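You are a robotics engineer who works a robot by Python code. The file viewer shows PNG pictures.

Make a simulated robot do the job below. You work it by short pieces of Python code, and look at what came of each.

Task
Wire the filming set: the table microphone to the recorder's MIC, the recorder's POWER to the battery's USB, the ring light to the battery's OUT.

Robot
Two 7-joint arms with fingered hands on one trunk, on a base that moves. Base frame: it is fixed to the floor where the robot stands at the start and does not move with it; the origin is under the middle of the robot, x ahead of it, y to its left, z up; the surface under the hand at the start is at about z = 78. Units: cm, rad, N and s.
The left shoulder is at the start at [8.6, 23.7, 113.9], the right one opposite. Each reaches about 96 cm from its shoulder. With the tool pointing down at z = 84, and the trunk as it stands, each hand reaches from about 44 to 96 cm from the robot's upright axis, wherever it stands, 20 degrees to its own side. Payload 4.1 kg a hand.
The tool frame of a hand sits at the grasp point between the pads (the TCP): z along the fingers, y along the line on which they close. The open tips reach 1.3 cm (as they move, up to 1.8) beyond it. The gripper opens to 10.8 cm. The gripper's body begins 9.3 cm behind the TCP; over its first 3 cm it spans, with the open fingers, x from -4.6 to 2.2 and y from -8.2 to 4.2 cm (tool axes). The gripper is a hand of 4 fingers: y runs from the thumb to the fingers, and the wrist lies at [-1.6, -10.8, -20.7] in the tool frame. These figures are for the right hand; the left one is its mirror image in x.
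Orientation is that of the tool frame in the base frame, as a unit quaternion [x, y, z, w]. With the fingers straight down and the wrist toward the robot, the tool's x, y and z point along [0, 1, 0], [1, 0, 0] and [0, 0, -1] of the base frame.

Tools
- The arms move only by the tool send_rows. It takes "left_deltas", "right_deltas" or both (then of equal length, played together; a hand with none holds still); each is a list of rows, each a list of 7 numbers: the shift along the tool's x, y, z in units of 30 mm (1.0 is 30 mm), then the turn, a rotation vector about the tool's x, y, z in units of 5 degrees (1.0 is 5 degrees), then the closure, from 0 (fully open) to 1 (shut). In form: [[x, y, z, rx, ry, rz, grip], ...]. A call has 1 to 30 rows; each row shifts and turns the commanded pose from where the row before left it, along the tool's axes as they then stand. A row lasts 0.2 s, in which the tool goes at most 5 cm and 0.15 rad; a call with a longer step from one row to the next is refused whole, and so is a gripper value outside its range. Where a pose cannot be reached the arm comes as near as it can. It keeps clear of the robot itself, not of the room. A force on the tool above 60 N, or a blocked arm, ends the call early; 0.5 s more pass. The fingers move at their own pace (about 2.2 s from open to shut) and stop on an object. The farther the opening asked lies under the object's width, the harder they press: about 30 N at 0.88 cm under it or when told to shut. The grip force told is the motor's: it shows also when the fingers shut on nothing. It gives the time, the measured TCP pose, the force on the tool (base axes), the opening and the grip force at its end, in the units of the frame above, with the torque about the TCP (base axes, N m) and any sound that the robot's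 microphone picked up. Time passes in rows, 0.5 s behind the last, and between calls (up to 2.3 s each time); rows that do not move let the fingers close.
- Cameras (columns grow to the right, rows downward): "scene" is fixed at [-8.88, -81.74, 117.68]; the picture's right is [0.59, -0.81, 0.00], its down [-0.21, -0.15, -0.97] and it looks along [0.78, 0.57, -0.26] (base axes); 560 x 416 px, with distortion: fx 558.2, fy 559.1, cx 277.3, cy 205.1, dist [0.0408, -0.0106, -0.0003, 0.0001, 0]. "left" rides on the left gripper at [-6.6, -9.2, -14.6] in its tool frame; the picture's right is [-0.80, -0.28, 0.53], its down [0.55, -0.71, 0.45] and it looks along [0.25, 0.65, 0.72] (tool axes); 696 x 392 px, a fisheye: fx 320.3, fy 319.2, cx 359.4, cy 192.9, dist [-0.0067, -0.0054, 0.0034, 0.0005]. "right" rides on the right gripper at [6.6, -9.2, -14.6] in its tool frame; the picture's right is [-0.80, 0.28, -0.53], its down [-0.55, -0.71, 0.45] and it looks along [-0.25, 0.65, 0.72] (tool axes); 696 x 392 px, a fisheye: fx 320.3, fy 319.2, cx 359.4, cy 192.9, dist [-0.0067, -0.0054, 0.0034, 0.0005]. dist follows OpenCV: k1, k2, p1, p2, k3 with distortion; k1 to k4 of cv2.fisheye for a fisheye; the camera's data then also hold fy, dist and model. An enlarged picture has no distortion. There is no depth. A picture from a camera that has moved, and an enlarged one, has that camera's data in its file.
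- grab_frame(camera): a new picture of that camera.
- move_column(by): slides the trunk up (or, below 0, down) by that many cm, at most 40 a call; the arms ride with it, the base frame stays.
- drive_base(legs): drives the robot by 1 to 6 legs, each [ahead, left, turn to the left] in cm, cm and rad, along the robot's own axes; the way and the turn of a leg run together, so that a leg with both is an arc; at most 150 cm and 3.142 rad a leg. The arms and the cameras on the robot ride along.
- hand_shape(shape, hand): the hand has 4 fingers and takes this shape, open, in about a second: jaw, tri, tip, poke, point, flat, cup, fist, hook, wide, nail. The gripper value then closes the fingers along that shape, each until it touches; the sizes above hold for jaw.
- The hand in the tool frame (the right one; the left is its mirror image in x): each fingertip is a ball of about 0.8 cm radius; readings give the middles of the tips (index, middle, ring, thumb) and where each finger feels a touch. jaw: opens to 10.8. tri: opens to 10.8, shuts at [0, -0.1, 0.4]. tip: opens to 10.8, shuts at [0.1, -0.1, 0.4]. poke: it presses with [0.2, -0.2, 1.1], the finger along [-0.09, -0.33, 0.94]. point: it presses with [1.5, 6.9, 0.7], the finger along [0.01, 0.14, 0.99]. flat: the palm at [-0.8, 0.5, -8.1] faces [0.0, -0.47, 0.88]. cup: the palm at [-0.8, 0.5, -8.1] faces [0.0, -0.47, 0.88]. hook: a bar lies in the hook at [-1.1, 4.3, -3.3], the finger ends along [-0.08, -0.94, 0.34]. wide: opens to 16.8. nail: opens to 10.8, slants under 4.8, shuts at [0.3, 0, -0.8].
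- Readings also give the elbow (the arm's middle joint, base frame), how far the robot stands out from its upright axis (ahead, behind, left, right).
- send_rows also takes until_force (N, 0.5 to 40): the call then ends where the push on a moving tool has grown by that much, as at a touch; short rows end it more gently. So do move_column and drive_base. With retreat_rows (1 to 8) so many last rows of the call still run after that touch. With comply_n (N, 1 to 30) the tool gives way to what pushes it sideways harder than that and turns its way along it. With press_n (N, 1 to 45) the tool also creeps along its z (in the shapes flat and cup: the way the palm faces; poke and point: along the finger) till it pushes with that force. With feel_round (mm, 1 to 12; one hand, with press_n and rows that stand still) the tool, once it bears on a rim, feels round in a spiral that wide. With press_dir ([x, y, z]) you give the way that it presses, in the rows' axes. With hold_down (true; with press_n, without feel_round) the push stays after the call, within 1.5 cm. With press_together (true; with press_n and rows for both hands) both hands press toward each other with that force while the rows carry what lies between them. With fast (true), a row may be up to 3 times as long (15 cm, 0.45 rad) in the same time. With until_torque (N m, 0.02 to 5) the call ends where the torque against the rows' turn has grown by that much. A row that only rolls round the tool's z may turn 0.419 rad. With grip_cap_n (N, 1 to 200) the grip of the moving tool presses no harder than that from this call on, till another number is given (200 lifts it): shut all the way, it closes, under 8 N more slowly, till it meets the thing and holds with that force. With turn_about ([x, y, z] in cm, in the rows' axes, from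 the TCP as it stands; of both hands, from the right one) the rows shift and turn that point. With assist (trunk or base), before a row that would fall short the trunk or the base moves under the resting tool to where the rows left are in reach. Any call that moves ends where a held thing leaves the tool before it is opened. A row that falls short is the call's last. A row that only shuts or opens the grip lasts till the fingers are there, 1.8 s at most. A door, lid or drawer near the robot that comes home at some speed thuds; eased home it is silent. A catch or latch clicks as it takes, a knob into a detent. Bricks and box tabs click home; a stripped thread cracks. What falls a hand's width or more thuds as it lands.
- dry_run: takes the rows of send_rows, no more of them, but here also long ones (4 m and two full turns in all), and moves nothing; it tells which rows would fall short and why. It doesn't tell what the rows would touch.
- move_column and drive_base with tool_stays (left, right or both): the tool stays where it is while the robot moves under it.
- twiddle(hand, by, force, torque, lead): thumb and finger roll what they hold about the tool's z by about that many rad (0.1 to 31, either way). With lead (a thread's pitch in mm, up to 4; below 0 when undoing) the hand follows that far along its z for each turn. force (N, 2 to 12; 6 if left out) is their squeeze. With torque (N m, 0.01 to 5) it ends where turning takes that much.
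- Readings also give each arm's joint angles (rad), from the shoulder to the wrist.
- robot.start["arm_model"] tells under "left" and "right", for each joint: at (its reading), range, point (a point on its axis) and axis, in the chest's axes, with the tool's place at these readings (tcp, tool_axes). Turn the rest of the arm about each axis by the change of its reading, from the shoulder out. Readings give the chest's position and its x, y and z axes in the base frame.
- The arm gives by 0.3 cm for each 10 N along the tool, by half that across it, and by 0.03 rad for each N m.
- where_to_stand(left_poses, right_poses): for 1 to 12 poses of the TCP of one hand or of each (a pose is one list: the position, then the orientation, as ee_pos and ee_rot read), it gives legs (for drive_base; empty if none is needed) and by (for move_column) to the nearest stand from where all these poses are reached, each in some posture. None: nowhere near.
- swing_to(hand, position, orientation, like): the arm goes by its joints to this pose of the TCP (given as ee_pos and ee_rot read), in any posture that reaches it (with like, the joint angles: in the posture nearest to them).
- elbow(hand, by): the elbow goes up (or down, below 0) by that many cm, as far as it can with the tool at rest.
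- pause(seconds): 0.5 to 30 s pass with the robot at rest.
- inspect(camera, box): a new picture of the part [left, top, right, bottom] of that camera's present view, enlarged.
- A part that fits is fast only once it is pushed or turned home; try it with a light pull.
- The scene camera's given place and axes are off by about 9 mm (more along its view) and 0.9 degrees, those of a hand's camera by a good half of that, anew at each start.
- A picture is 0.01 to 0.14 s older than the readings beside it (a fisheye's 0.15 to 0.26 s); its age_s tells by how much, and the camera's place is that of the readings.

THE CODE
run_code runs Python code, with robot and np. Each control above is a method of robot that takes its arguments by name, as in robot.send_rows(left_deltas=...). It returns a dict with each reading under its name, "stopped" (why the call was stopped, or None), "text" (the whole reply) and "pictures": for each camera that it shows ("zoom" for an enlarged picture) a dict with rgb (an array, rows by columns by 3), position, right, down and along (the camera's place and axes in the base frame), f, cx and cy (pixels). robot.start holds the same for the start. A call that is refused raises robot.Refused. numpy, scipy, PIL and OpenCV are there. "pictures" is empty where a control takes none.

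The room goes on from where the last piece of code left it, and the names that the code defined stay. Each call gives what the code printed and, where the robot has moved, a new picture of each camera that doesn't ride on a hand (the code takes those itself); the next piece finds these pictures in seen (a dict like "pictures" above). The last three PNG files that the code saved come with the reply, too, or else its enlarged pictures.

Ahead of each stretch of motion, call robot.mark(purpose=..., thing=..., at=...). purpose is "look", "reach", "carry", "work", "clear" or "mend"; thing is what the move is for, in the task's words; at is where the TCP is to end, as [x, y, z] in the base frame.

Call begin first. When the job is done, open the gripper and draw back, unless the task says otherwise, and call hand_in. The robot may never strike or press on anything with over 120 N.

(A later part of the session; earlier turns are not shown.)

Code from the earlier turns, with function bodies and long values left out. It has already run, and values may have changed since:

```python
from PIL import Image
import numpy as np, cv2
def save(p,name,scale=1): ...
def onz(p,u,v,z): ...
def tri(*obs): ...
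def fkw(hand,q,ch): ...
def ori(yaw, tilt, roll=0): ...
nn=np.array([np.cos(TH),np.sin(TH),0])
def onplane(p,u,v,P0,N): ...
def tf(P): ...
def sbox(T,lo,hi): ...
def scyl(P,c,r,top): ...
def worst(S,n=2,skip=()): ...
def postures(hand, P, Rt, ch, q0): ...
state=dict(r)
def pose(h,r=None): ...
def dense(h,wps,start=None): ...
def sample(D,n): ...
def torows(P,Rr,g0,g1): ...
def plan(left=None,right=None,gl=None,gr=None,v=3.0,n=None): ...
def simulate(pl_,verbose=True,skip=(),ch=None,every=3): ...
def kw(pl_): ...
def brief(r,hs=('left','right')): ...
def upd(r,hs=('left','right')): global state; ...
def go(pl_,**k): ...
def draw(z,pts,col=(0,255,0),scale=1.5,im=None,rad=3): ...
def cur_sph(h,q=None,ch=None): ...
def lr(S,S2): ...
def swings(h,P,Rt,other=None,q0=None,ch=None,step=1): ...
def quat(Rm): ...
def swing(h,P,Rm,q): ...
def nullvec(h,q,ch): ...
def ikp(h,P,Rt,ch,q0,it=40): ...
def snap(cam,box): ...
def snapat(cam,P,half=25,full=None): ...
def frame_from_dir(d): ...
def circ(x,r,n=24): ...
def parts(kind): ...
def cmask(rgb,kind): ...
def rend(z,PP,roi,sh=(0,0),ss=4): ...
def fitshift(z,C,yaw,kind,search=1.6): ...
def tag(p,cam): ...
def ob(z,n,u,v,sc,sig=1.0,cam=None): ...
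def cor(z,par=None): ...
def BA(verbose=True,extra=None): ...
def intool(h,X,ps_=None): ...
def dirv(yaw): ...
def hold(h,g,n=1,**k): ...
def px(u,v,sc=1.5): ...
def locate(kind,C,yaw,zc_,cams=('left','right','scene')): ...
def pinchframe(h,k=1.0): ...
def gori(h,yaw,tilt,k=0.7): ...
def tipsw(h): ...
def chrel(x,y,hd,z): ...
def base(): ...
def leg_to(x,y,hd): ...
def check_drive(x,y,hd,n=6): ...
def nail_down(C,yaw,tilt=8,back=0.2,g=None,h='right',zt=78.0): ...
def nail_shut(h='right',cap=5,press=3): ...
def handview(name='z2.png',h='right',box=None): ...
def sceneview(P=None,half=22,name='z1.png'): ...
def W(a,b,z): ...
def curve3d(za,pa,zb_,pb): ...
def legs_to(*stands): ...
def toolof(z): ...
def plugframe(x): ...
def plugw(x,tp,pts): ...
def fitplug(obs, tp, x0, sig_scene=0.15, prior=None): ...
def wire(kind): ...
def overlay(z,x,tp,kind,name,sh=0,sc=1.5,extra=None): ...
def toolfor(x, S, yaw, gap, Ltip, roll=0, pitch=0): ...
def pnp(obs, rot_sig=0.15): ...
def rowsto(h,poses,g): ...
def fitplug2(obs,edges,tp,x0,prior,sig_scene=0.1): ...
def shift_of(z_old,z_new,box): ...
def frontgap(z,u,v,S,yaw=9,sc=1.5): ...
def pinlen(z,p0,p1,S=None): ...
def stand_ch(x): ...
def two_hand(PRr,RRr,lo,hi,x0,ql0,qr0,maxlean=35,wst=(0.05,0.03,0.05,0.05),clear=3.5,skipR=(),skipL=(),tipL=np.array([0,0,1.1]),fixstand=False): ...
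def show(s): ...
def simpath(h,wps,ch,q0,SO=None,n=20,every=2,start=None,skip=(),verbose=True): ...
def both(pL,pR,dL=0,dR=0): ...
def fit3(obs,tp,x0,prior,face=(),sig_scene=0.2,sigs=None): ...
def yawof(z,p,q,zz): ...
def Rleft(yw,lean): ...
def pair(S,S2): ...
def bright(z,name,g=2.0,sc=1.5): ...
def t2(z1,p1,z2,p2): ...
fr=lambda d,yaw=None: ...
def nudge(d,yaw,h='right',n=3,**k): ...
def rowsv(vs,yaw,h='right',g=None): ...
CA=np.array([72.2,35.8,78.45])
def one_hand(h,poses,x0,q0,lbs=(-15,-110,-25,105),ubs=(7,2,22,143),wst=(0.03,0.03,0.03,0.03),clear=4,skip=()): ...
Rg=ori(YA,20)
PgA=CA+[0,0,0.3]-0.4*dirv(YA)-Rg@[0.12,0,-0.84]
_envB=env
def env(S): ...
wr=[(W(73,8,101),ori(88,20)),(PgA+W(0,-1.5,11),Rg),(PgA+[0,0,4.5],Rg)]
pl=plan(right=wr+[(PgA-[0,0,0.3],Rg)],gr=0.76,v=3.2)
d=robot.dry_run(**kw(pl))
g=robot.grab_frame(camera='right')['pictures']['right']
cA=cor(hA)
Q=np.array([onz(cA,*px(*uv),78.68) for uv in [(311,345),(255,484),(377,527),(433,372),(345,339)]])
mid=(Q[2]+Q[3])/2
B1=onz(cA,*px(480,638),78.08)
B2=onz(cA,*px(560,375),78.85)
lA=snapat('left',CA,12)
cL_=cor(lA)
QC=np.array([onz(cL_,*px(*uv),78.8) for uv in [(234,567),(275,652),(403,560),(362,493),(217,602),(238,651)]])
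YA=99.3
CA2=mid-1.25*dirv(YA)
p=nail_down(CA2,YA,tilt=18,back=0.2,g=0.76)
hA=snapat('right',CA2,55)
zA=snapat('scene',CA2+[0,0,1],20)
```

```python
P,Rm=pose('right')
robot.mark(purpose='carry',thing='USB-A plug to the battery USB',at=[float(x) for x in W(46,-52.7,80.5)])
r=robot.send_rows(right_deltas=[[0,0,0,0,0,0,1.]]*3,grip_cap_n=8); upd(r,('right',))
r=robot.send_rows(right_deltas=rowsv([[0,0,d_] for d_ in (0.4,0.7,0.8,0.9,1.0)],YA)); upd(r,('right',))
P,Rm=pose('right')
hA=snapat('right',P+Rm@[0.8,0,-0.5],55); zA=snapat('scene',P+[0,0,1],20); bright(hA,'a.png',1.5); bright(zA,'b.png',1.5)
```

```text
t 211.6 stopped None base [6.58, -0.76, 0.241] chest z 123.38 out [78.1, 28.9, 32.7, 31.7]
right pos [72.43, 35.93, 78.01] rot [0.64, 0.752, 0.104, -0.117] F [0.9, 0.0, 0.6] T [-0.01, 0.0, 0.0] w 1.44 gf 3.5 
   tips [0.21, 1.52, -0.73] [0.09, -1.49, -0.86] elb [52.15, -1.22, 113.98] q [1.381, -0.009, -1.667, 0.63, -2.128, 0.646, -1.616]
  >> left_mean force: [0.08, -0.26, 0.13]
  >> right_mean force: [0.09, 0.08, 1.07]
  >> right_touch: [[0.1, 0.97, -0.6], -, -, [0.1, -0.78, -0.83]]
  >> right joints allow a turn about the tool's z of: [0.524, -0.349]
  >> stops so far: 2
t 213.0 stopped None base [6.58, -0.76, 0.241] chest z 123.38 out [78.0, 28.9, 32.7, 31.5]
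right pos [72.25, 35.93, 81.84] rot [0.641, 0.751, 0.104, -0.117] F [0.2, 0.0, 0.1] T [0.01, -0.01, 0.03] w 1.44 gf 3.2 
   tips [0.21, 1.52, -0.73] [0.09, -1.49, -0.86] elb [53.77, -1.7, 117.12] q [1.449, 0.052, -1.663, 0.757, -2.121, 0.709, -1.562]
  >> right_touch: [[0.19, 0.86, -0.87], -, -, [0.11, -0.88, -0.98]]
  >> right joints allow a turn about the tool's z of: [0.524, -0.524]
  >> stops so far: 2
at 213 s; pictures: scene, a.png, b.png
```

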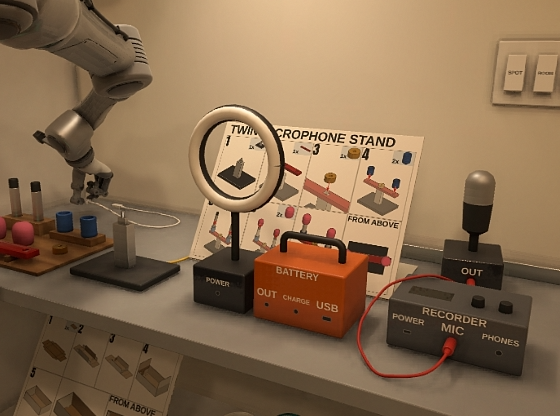

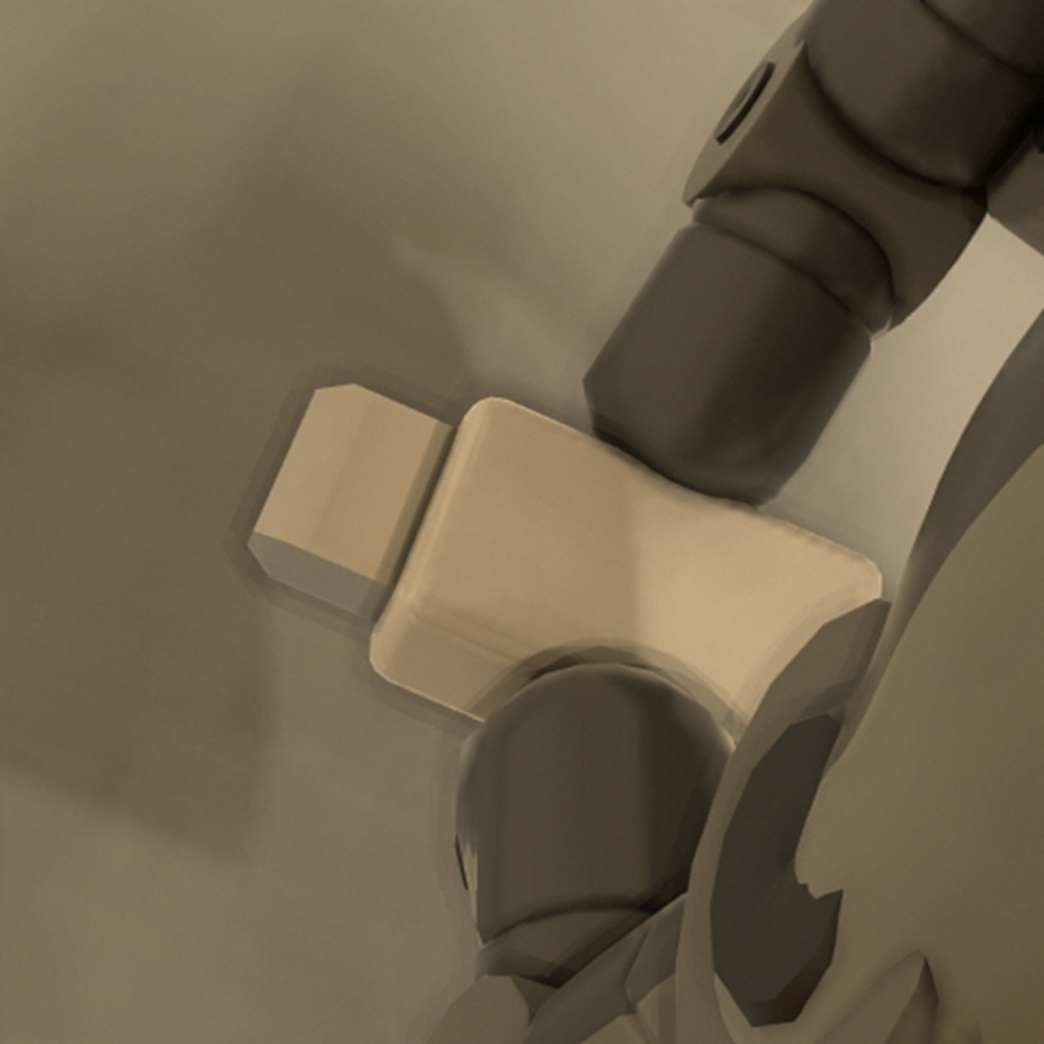

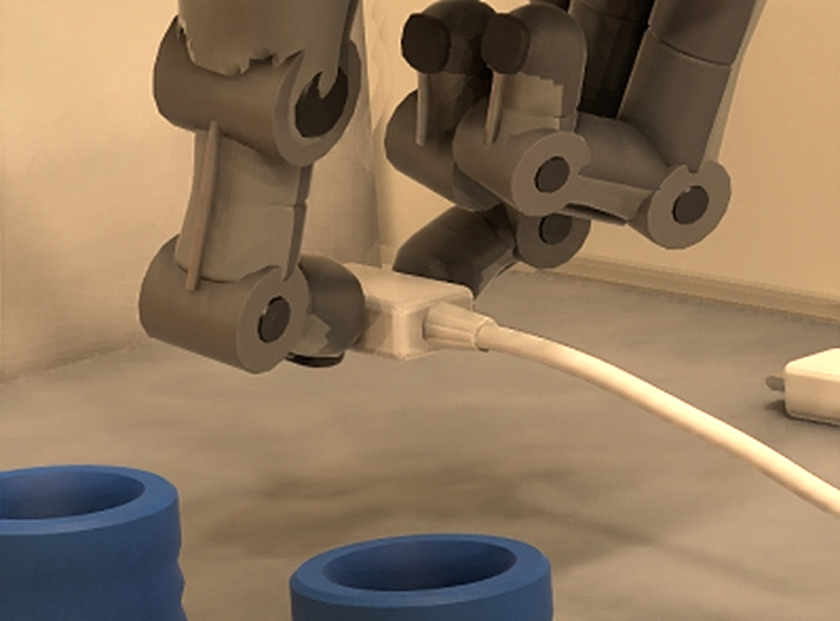

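```python
r=robot.send_rows(right_deltas=[[0,0,0,0,0,0,1.]]*3,grip_cap_n=11); upd(r,('right',))
hA=snapat('right',P+Rm@[0.8,0,-0.5],55); zA=snapat('scene',P+[0,0,1],20); bright(hA,'a.png',1.5); bright(zA,'b.png',1.5)
```

```text
t 214.1 stopped None base [6.58, -0.76, 0.241] chest z 123.38 out [77.9, 28.9, 32.7, 31.5]
right pos [72.25, 35.92, 81.79] rot [0.64, 0.752, 0.104, -0.117] F [0.6, 0.1, 0.4] T [0.0, 0.0, -0.02] w 1.44 gf 4.7 
   tips [0.17, 1.36, -0.76] [0.09, -1.49, -0.86] elb [54.11, -1.96, 117.01] q [1.447, 0.051, -1.662, 0.756, -2.119, 0.709, -1.566]
  >> left_mean force: [0.15, -0.12, 0.02]
  >> right_mean force: [-0.24, -0.06, -0.33]
  >> right_touch: [[0.17, 0.9, -0.74], -, -, [0.06, -0.72, -0.93]]
  >> right joints allow a turn about the tool's z of: [0.524, -0.524]
  >> stops so far: 2
at 214 s; pictures: scene, a.png, b.png
```

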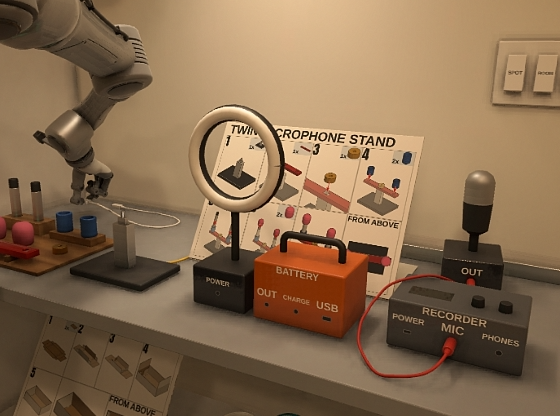

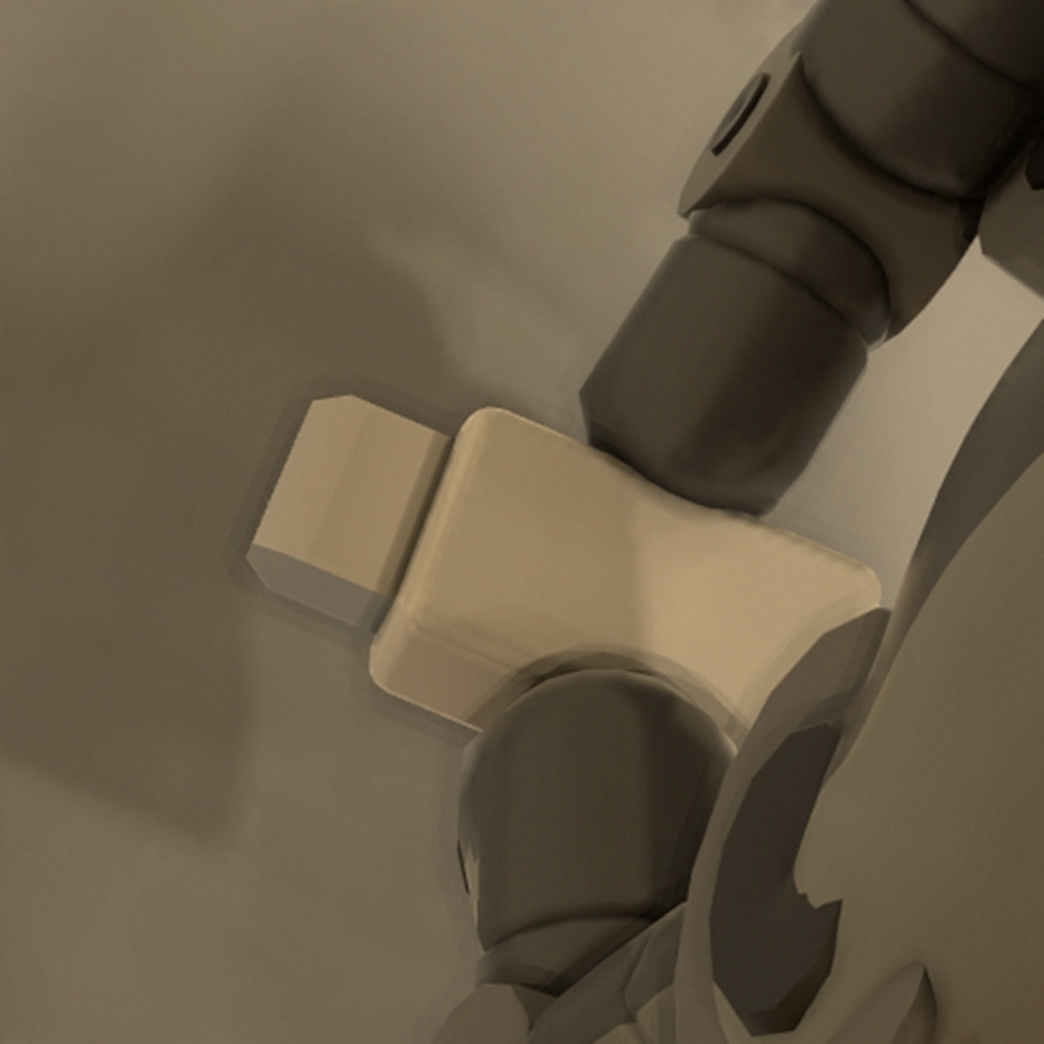

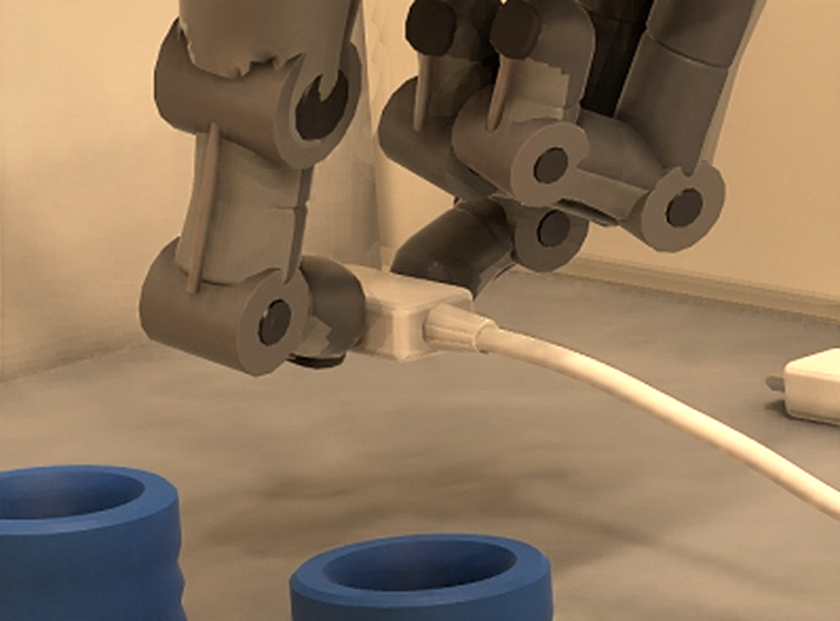

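```python
P,Rm=pose('right')
wr=[(P+W(0,-1.5,8),Rm),(W(75,10,104),ori(93,18)),(W(72,-3.5,118),ori(85,18))]
pl=plan(right=wr,v=2.6); simulate(pl,skip=('table',),every=5); d=robot.dry_run(**kw(pl)); print(d['text'][:60])
assert d['text'].startswith('every')
go(pl)
if state['right_width']>1.0:
    upd(robot.move_column(by=19),('right',))
z_=snap('scene',[0,0,330,330]); bright(z_,'a.png',1.3)
P,Rm=pose('right'); hA=snapat('right',P+Rm@[0.8,0,-0.5],55); bright(hA,'b.png',1.3)
```

```text
0  r [72. 36. 82.] e0.0 elb[ 54.  -2. 116.] [(5.4, 'tube1', 16), (6.2, 'tube2', 16)] LR 30.3
5  r [72. 34. 92.] e0.0 elb[ 57.  -6. 124.] [(9.8, 'tube1', 10), (10.5, 'wall', 1)] LR 24.9
10  r [ 73.  25. 101.] e0.0 elb[ 59. -15. 132.] [(11.8, 'wall', 1), (14.9, 'ring', 22)] LR 19.8
15  r [ 72.  16. 110.] e0.0 elb[ 58. -23. 138.] [(13.5, 'wall', 1), (16.9, 'card', 7)] LR 14.3
20  r [ 72.   8. 118.] e0.0 elb[ 55. -31. 142.] [(15.4, 'wall', 1), (17.1, 'card', 7)] LR 12.8
21  r [ 72.   8. 118.] e0.0 elb[ 54. -31. 143.] [(15.6, 'wall', 1), (17.3, 'card', 7)] LR 12.4
q end {'right': array([ 1.9 ,  1.01, -1.55,  1.75, -1.79,  1.16, -1.46])}
every row is in reach
right fingertips at the last pose, as 
t 219.5 stopped None base [6.58, -0.76, 0.241] chest z 123.21 out [75.9, 28.9, 32.5, 49.5]
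right pos [71.83, 7.77, 117.97] rot [0.726, 0.67, 0.114, -0.105] F [0.4, 0.2, 0.3] T [-0.01, -0.01, -0.02] w 1.24 gf 4.2 
   tips [0.25, 1.51, -0.72] [0.11, -1.4, -0.89] elb [54.33, -31.62, 142.62] q [1.899, 1.014, -1.536, 1.756, -1.787, 1.169, -1.468]
  >> right_touch: [[0.28, 0.88, -0.8], -, -, [0.14, -0.81, -0.84]]
  >> right joints allow a turn about the tool's z of: [1.571, -1.047]
  >> stops so far: 2
  err right [ 0.17 -0.04 -0.03] [-0.17 -0.    0.4 ]
t 222.3 stopped the arm was blocked (left hand on something outside, ahead, 1.85 m up); the commanded pose is now the measured one base [6.58, -0.76, 0.241] chest z 139.76 out [75.8, 28.9, 32.3, 49.5]
right pos [71.89, 7.76, 135.3] rot [0.726, 0.67, 0.114, -0.105] F [0.4, 0.3, -0.6] T [0.02, -0.02, 0.02] w 1.28 gf 4.8 
   tips [0.27, 1.5, -0.66] [0.11, -1.4, -0.89] elb [53.9, -31.5, 159.18] q [1.913, 1.018, -1.543, 1.751, -1.772, 1.168, -1.478]
  >> right_touch: [[0.17, 0.87, -0.86], -, -, [0.08, -0.73, -0.87]]
  >> the left wrist leant on something, up to 43 N
  >> hardest press of base, trunk or arm so far: 35 N
  >> stops so far: 3
  >> stopped: the arm was blocked (left hand on something outside, ahead, 1.85 m up); the commanded pose is now the measured one
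at 223 s; hardest press of base, trunk or arm so far: 35 N; pictures: scene, a.png, b.png
```

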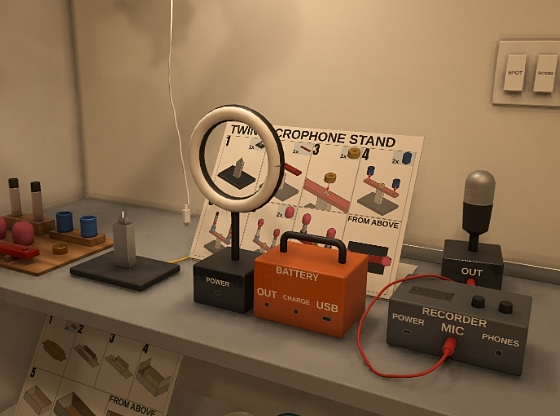

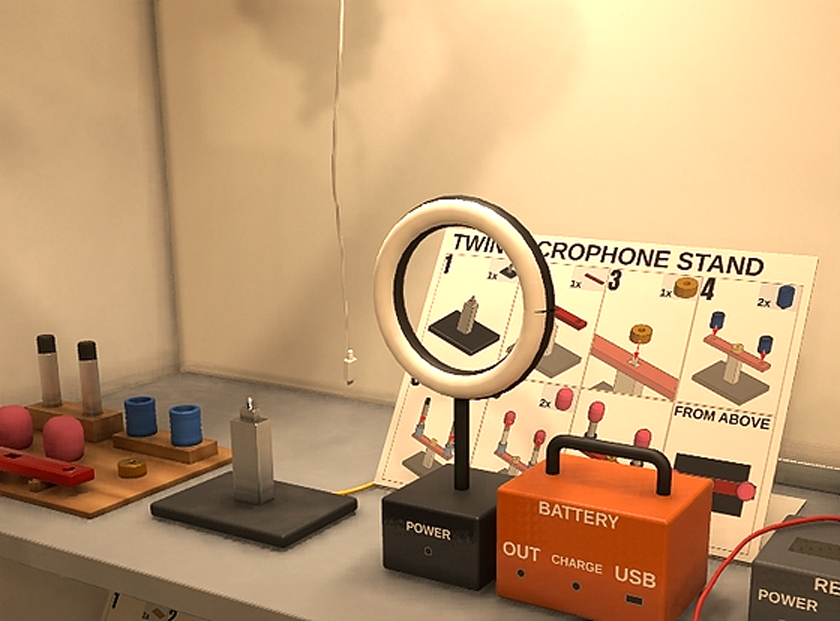

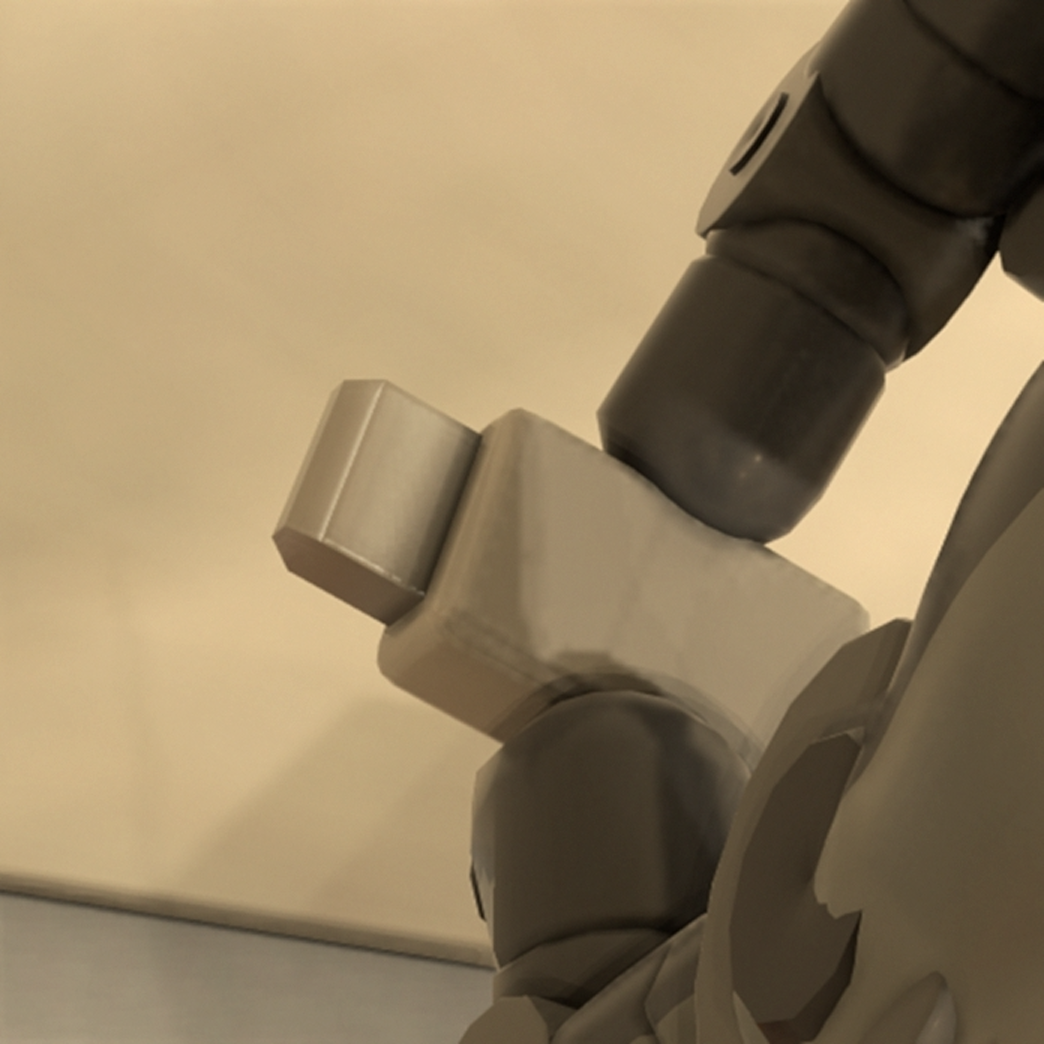

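```python
print(state['text'])
z2_=snap('left',[0,0,120,392]); bright(z2_,'a.png',1.1)
z3_=snap('right',[0,0,696,392]); bright(z3_,'b.png',1.1)
print(tf(cur_sph('left')[[15,16,22,25,26],:3]))
```

```text
time: 222.3
left_ee_pos: [77.33, 13.03, 161.46]
left_ee_rot: [0.68, 0.728, 0.071, 0.047]
left_contact_force: [0.2, -0.3, -0.4]
left_torque: [0.01, 0.0, 0.02]
left_width: 0.05
left_finger_force: 0.0
left_shape: poke
left_fingertips: [[-0.22, 0.15, 0.46], [0.99, -0.37, -5.09], [2.62, -0.7, -5.98], [-0.63, -0.3, -4.45]]
left_joint angles: [2.176, 0.627, -1.353, 1.283, 1.491, -1.381, 0.997]
left_elbow: [38.75, 33.56, 166.74]
right_ee_pos: [71.89, 7.76, 135.3]
right_ee_rot: [0.726, 0.67, 0.114, -0.105]
right_contact_force: [0.4, 0.3, -0.6]
right_torque: [0.02, -0.02, 0.02]
right_width: 1.28
right_finger_force: 4.8
right_shape: nail
right_fingertips: [[0.27, 1.5, -0.66], [-0.93, -0.3, -6.16], [-2.71, -0.5, -6.86], [0.11, -1.4, -0.89]]
right_touch: [[0.17, 0.87, -0.86], -, -, [0.08, -0.73, -0.87]]
right_joint angles: [1.913, 1.018, -1.543, 1.751, -1.772, 1.168, -1.478]
right_elbow: [53.9, -31.5, 159.18]
the left wrist leant on something, up to 43 N
trunk travel left (down, up): [-90.4, 3.6]
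robot x, y, heading: [6.58, -0.76, 0.241]
stands out: [75.8, 28.9, 32.3, 49.5]
chest position: [7.44, -0.27, 139.76]
chest axes: [[0.9704, 0.2416, -0.0042], [-0.2416, 0.9704, 0.0003], [0.0041, 0.0008, 1.0]]
hardest press of base, trunk or arm so far: 35 N
stops so far: 3
stopped: the arm was blocked (left hand on something outside, ahead, 1.85 m up); the commanded pose is now the measured one
[[ 63.8    3.1  180.31]
 [ 65.7   -5.14 174.35]
 [ 43.51  27.3  166.6 ]
 [ 55.67  12.8  174.82]
 [ 59.72   7.96 177.56]]
at 226 s; hardest press of base, trunk or arm so far: 35 N; pictures: a.png, b.png
```

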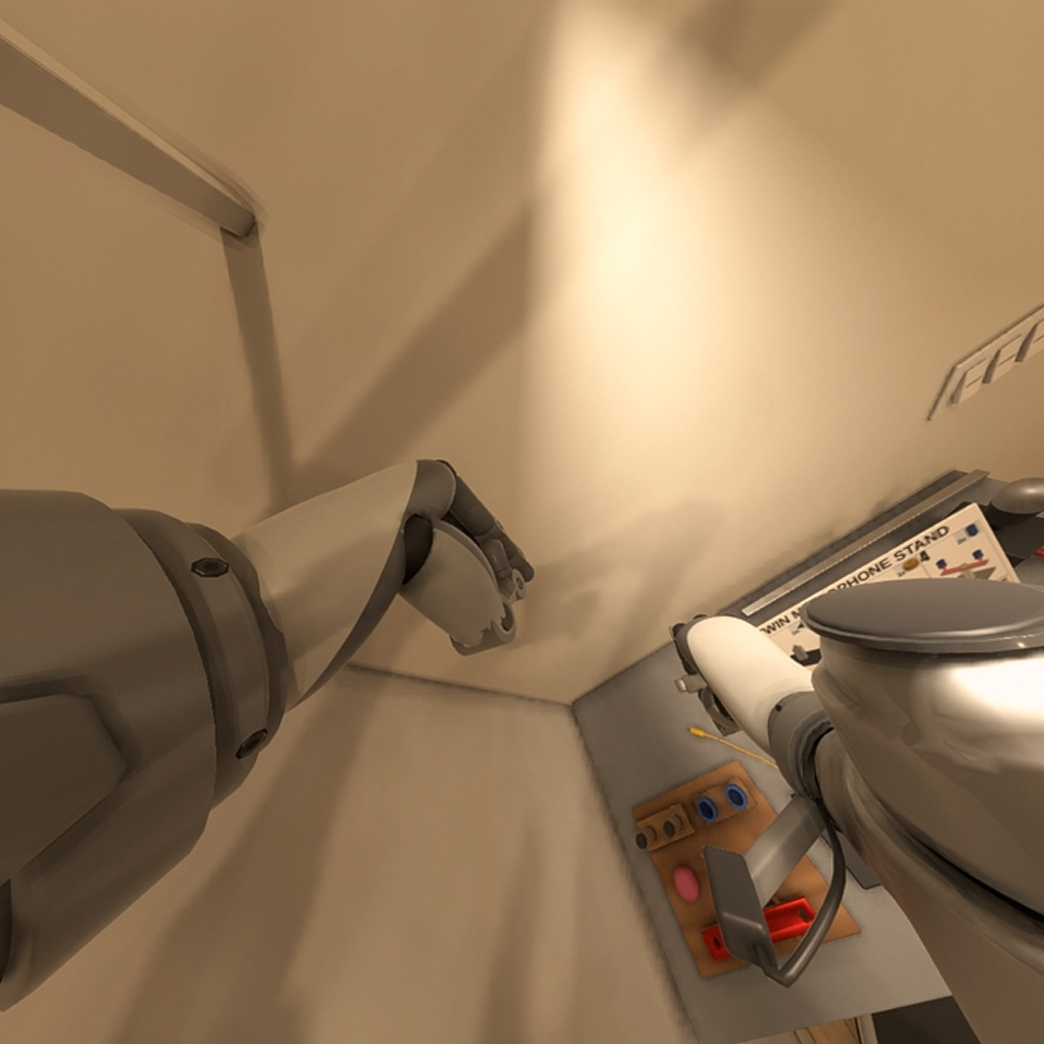

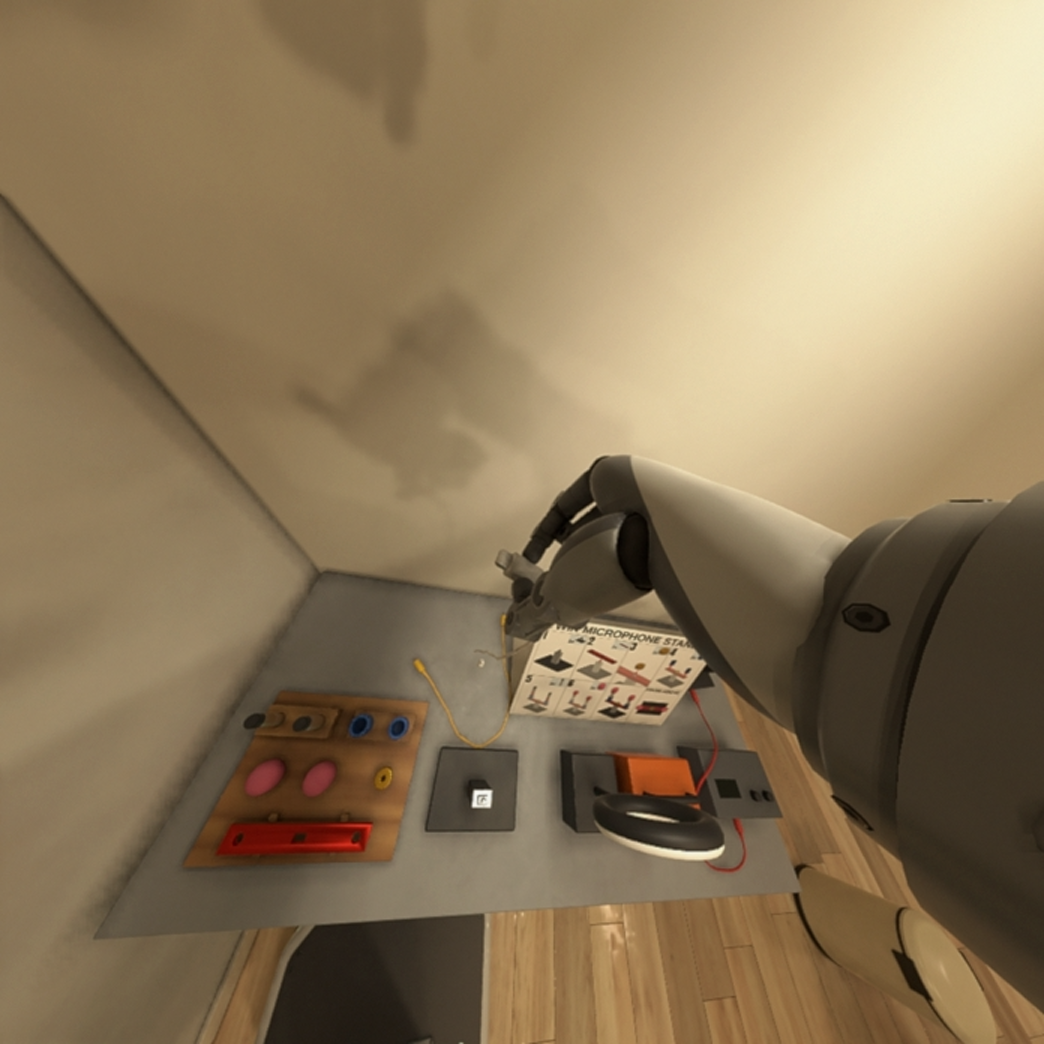

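```python
print('bracket',tf(onplane(cor(z2_),*px(245,222),W(92.3,0,0),nn)))
_envC=_envB
def env(S):
    D=_envC(S); T=tf(S[:,:3]); D['lamp']=sbox(T,[55,-45,173.5],[80,-22,192])-S[:,3]; D['rail']=sbox(T,[50,-50,184],[92,12,192])-S[:,3]; return D
zc1=snapat('scene',W(72,-6,86),25); hc1=snapat('right',W(72,-6,86),20); bright(zc1,'a.png',1.2); bright(hc1,'b.png',1.2)
```

```text
bracket [ 92.3   -1.32 185.1 ]
at 229 s; hardest press of base, trunk or arm so far: 35 N; pictures: a.png, b.png
```

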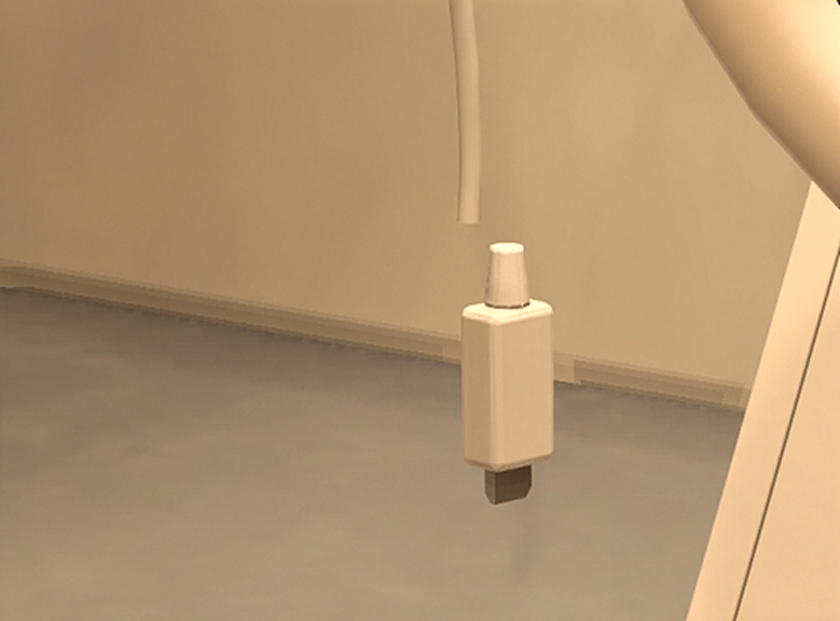

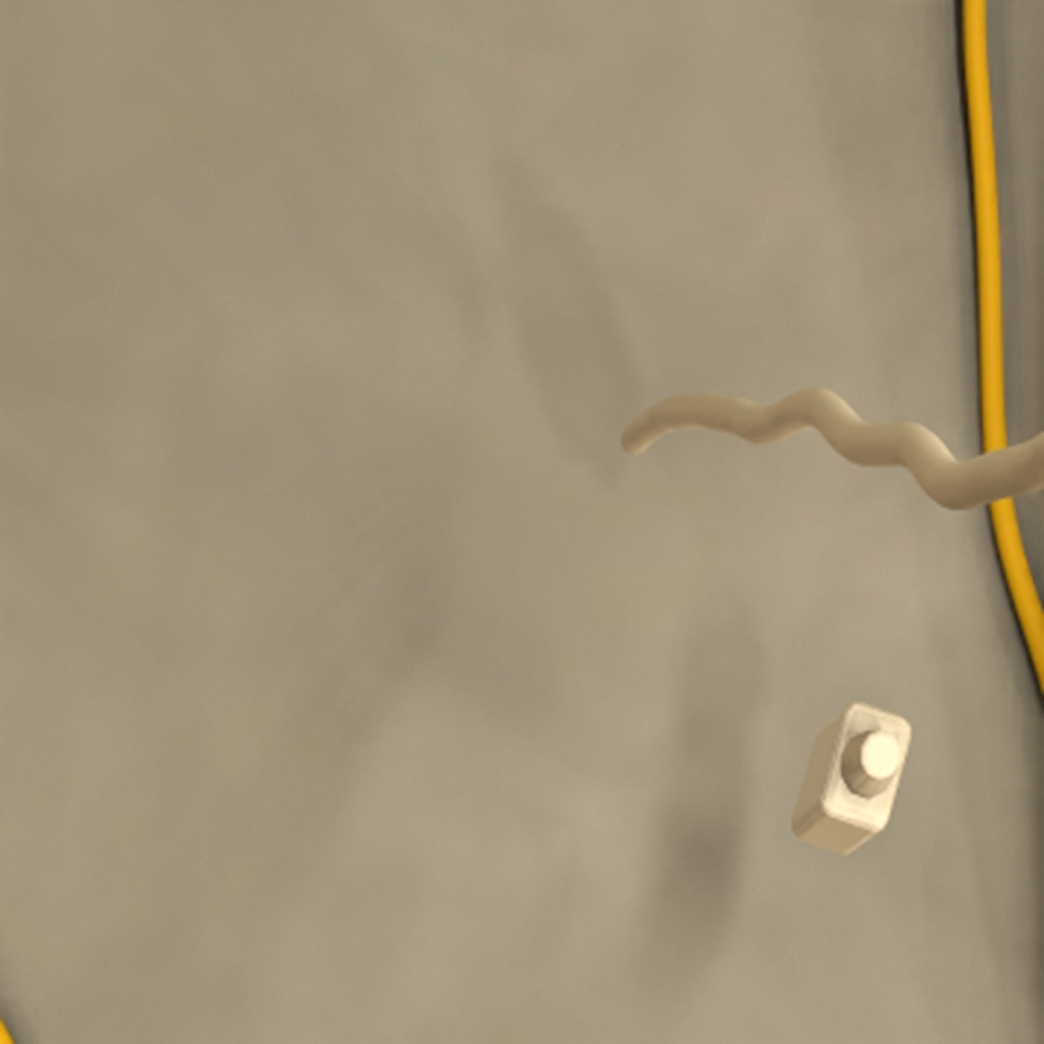

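```python
print(tri((cor(zc1),*px(506,246)),(cor(hc1),*px(878,755))),tf(onplane(cor(zc1),*px(508,502),W(71,0,0),nn)))
PLc,RLc=pose('left'); P,Rm=pose('right'); print(tf(P))
pl=both(plan(left=[(PLc+W(0,0,-7),RLc)],gl=0.,n=8),plan(right=[(W(60,1.0,135),ori(85,18))],n=14))
qs=simulate(pl,every=4); d=robot.dry_run(**kw(pl)); print(d['text'][:60])
chB=stand_ch([-9,-1.5,14,139.8]); print(worst(cur_sph('left',qs['left'],chB),2),tf(fkw('right',qs['right'],chB)[0]))
assert d['text'].startswith('every')
robot.mark(purpose='carry',thing='white lead to the front strip, left hand down from the lamp rail',at=[float(x) for x in W(44.5,1,135)])
go(pl)
z_=snap('scene',[0,0,330,330]); bright(z_,'a.png',1.3); print(worst(cur_sph('left'),2))
```

```text
(array([70.52,  0.31, 88.05]), [0.01, 0.01]) [71.   -9.66 83.03]
[ 72.22  -3.58 135.3 ]
0  l [ 77.  13. 161.] e0.0 elb[ 39.  33. 166.] [(-2.6, 'rail', 15), (7.1, 'lwall', 22)] r [ 72.   8. 135.] e0.0 elb[ 54. -32. 159.] [(8.2, 'lamp', 22), (15.3, 'wall', 1)] LR 11.6
4  l [ 77.  13. 158.] e0.0 elb[ 39.  35. 165.] [(1.2, 'rail', 15), (5.3, 'lwall', 22)] r [ 68.   8. 135.] e0.0 elb[ 54. -31. 160.] [(7.6, 'lamp', 22), (16.6, 'rail', 22)] LR 9.5
8  l [ 77.  13. 154.] e0.0 elb[ 40.  37. 164.] [(4.1, 'lwall', 22), (4.4, 'rail', 15)] r [ 64.   9. 135.] e0.0 elb[ 54. -30. 161.] [(6.6, 'lamp', 22), (15.5, 'rail', 22)] LR 9.5
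12  l [ 77.  13. 154.] e0.0 elb[ 40.  37. 164.] [(4.1, 'lwall', 22), (4.4, 'rail', 15)] r [ 60.  10. 135.] e0.0 elb[ 53. -29. 162.] [(5.7, 'lamp', 22), (14.3, 'rail', 22)] LR 11.3
14  l [ 77.  13. 154.] e0.0 elb[ 40.  37. 164.] [(4.1, 'lwall', 22), (4.4, 'rail', 15)] r [ 59.  10. 135.] e0.0 elb[ 53. -28. 163.] [(5.4, 'lamp', 22), (14.1, 'rail', 22)] LR 11.4
q end {'left': array([ 2.08,  0.67, -1.4 ,  1.47,  1.4 , -1.31,  1.14]), 'right': array([ 2.02,  0.94, -1.51,  2.04, -1.78,  1.32, -1.11])}
every row is in reach
left fingertips at the last pose, as n
[(4.1, 'lwall', 22), (4.2, 'rail', 15)] [ 44.16   0.99 135.26]
t 234.3 stopped None base [6.58, -0.76, 0.241] chest z 139.77 out [75.9, 28.9, 34.8, 45.1]
left pos [77.28, 12.93, 154.44] rot [0.68, 0.728, 0.071, 0.047] F [0.1, -0.1, 0.0] T [-0.01, -0.02, 0.0] w 0.05 gf 0.1 
   tips [-0.22, 0.15, 0.46] [-0.63, -0.3, -4.45] elb [39.07, 36.56, 163.96] q [2.093, 0.679, -1.396, 1.487, 1.405, -1.316, 1.148]
right pos [59.11, 10.44, 134.93] rot [0.729, 0.666, 0.116, -0.105] F [-0.5, -0.3, 0.2] T [0.01, -0.04, 0.02] w 1.19 gf 4.5 
   tips [0.19, 1.38, -0.68] [0.08, -1.51, -0.92] elb [52.68, -28.1, 162.68] q [2.026, 0.937, -1.503, 2.049, -1.778, 1.33, -1.091]
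  >> right_touch: [[0.16, 0.87, -0.82], -, -, [0.1, -0.77, -0.78]]
  >> left joints allow a turn about the tool's z of: [1.571, -1.396]
  >> right joints allow a turn about the tool's z of: [1.745, -1.222]
  >> hardest press of base, trunk or arm so far: 35 N
  >> stops so far: 3
  err left [-0.05 -0.1  -0.02] [0. 0. 0.]
  err right [ 0.01  0.07 -0.07] [ 0.   -0.08 -0.18]
[(3.9, 'lwall', 22), (4.1, 'rail', 15)]
at 234 s; hardest press of base, trunk or arm so far: 35 N; pictures: scene, a.png
```

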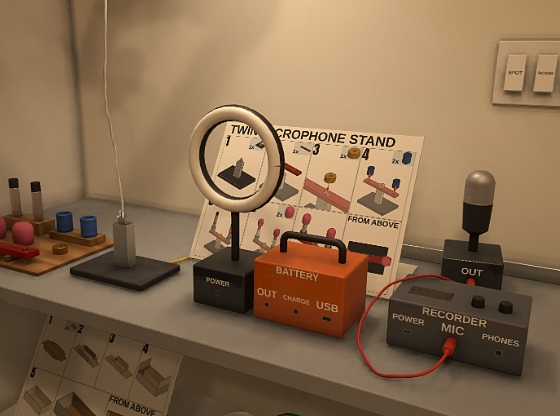

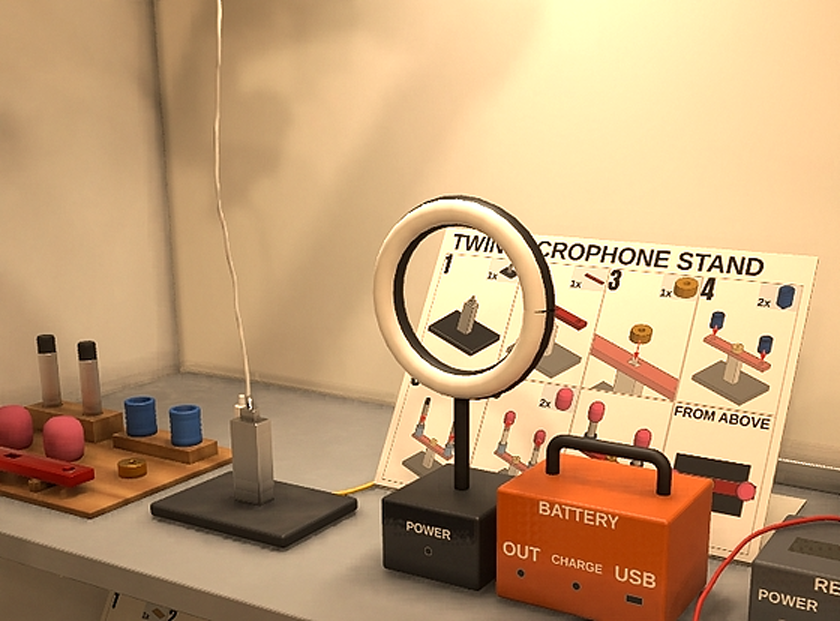

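```python
upd(robot.drive_base(legs=legs_to((-9.0,-2.2,13.8))),('right',))
print(tf(pose('right')[0]),worst(cur_sph('left'),2))
z_=snap('scene',[0,120,330,380]); bright(z_,'a.png',1.3)
hc1=snapat('right',W(44,-5,84),45); bright(hc1,'b.png',1.2)
```

```text
t 238.7 stopped None base [-8.76, -2.92, 0.247] chest z 139.73 out [75.8, 28.9, 34.8, 45.2]
right pos [43.58, 7.67, 134.95] rot [0.728, 0.667, 0.116, -0.105] F [-0.6, 0.4, -0.4] T [0.01, 0.01, -0.01] w 1.2 gf 5.7 
   tips [0.19, 1.38, -0.68] [0.08, -1.51, -0.92] elb [37.96, -31.04, 162.73] q [2.026, 0.939, -1.503, 2.049, -1.778, 1.328, -1.093]
  >> right_touch: [[0.23, 0.85, -0.7], -, -, [0.16, -0.73, -0.76]]
  >> hardest press of base, trunk or arm so far: 35 N
  >> stops so far: 3
[ 44.24   0.76 134.95] [(4.3, 'lwall', 22), (4.3, 'rail', 15)]
at 239 s; hardest press of base, trunk or arm so far: 35 N; pictures: scene, a.png, b.png
```

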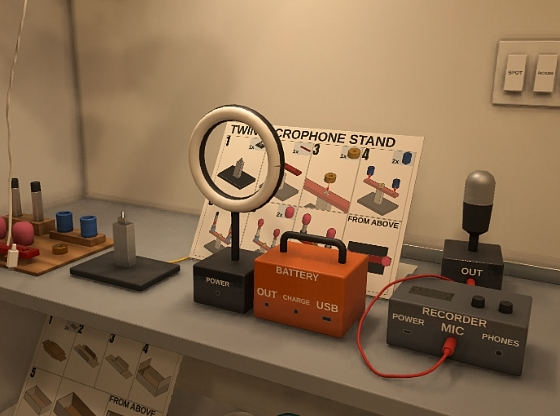

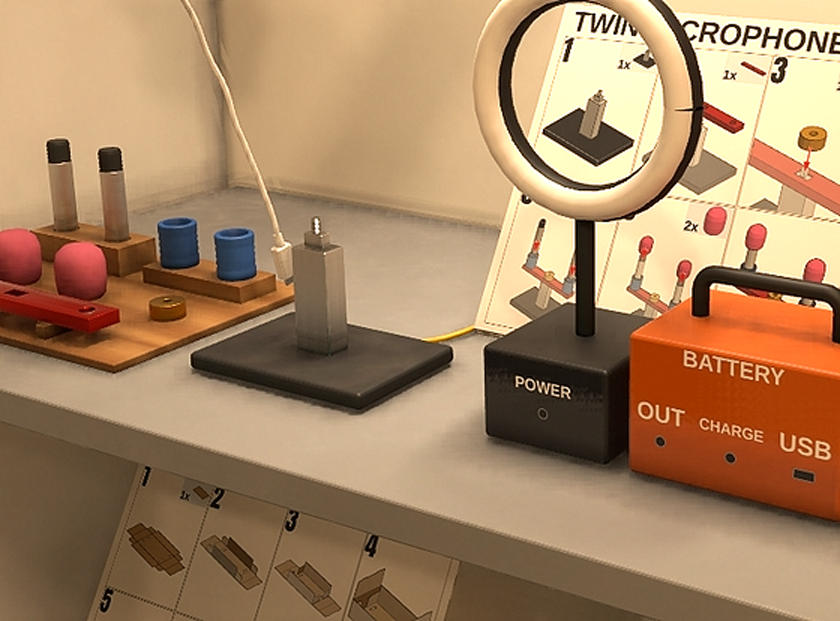

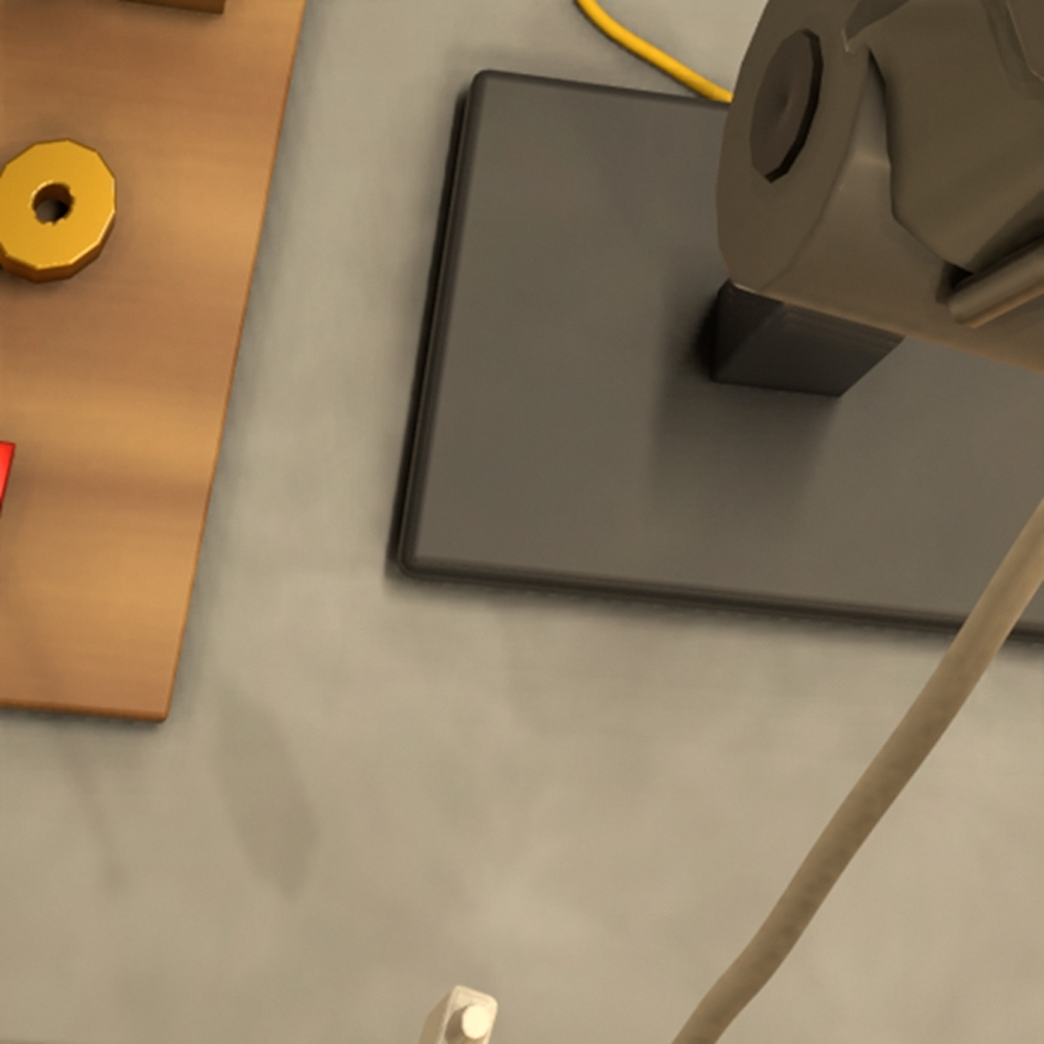

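```python
upd(robot.pause(seconds=12),('right',))
z_=snap('scene',[0,120,330,380]); bright(z_,'a.png',1.3)
hc1=snapat('right',W(44,-5,84),45); bright(hc1,'b.png',1.2)
```

```text
t 253.7 stopped None base [-8.74, -2.91, 0.247] chest z 139.81 out [75.9, 28.9, 34.8, 45.2]
right pos [43.67, 7.54, 134.86] rot [0.729, 0.667, 0.116, -0.106] F [0.1, 0.7, 0.1] T [-0.01, -0.02, -0.01] w 1.24 gf 5.2 
   tips [0.19, 1.38, -0.68] [0.08, -1.51, -0.92] elb [37.96, -31.04, 162.73] q [2.026, 0.939, -1.501, 2.053, -1.777, 1.33, -1.091]
  >> left_mean force: [-0.05, -0.02, 0.01]
  >> right_mean force: [-0.01, -0.16, -0.28]
  >> right_touch: [[0.2, 0.91, -0.75], -, -, [0.12, -0.84, -0.81]]
  >> hardest press of base, trunk or arm so far: 35 N
  >> stops so far: 3
at 254 s; hardest press of base, trunk or arm so far: 35 N; pictures: scene, a.png, b.png
```

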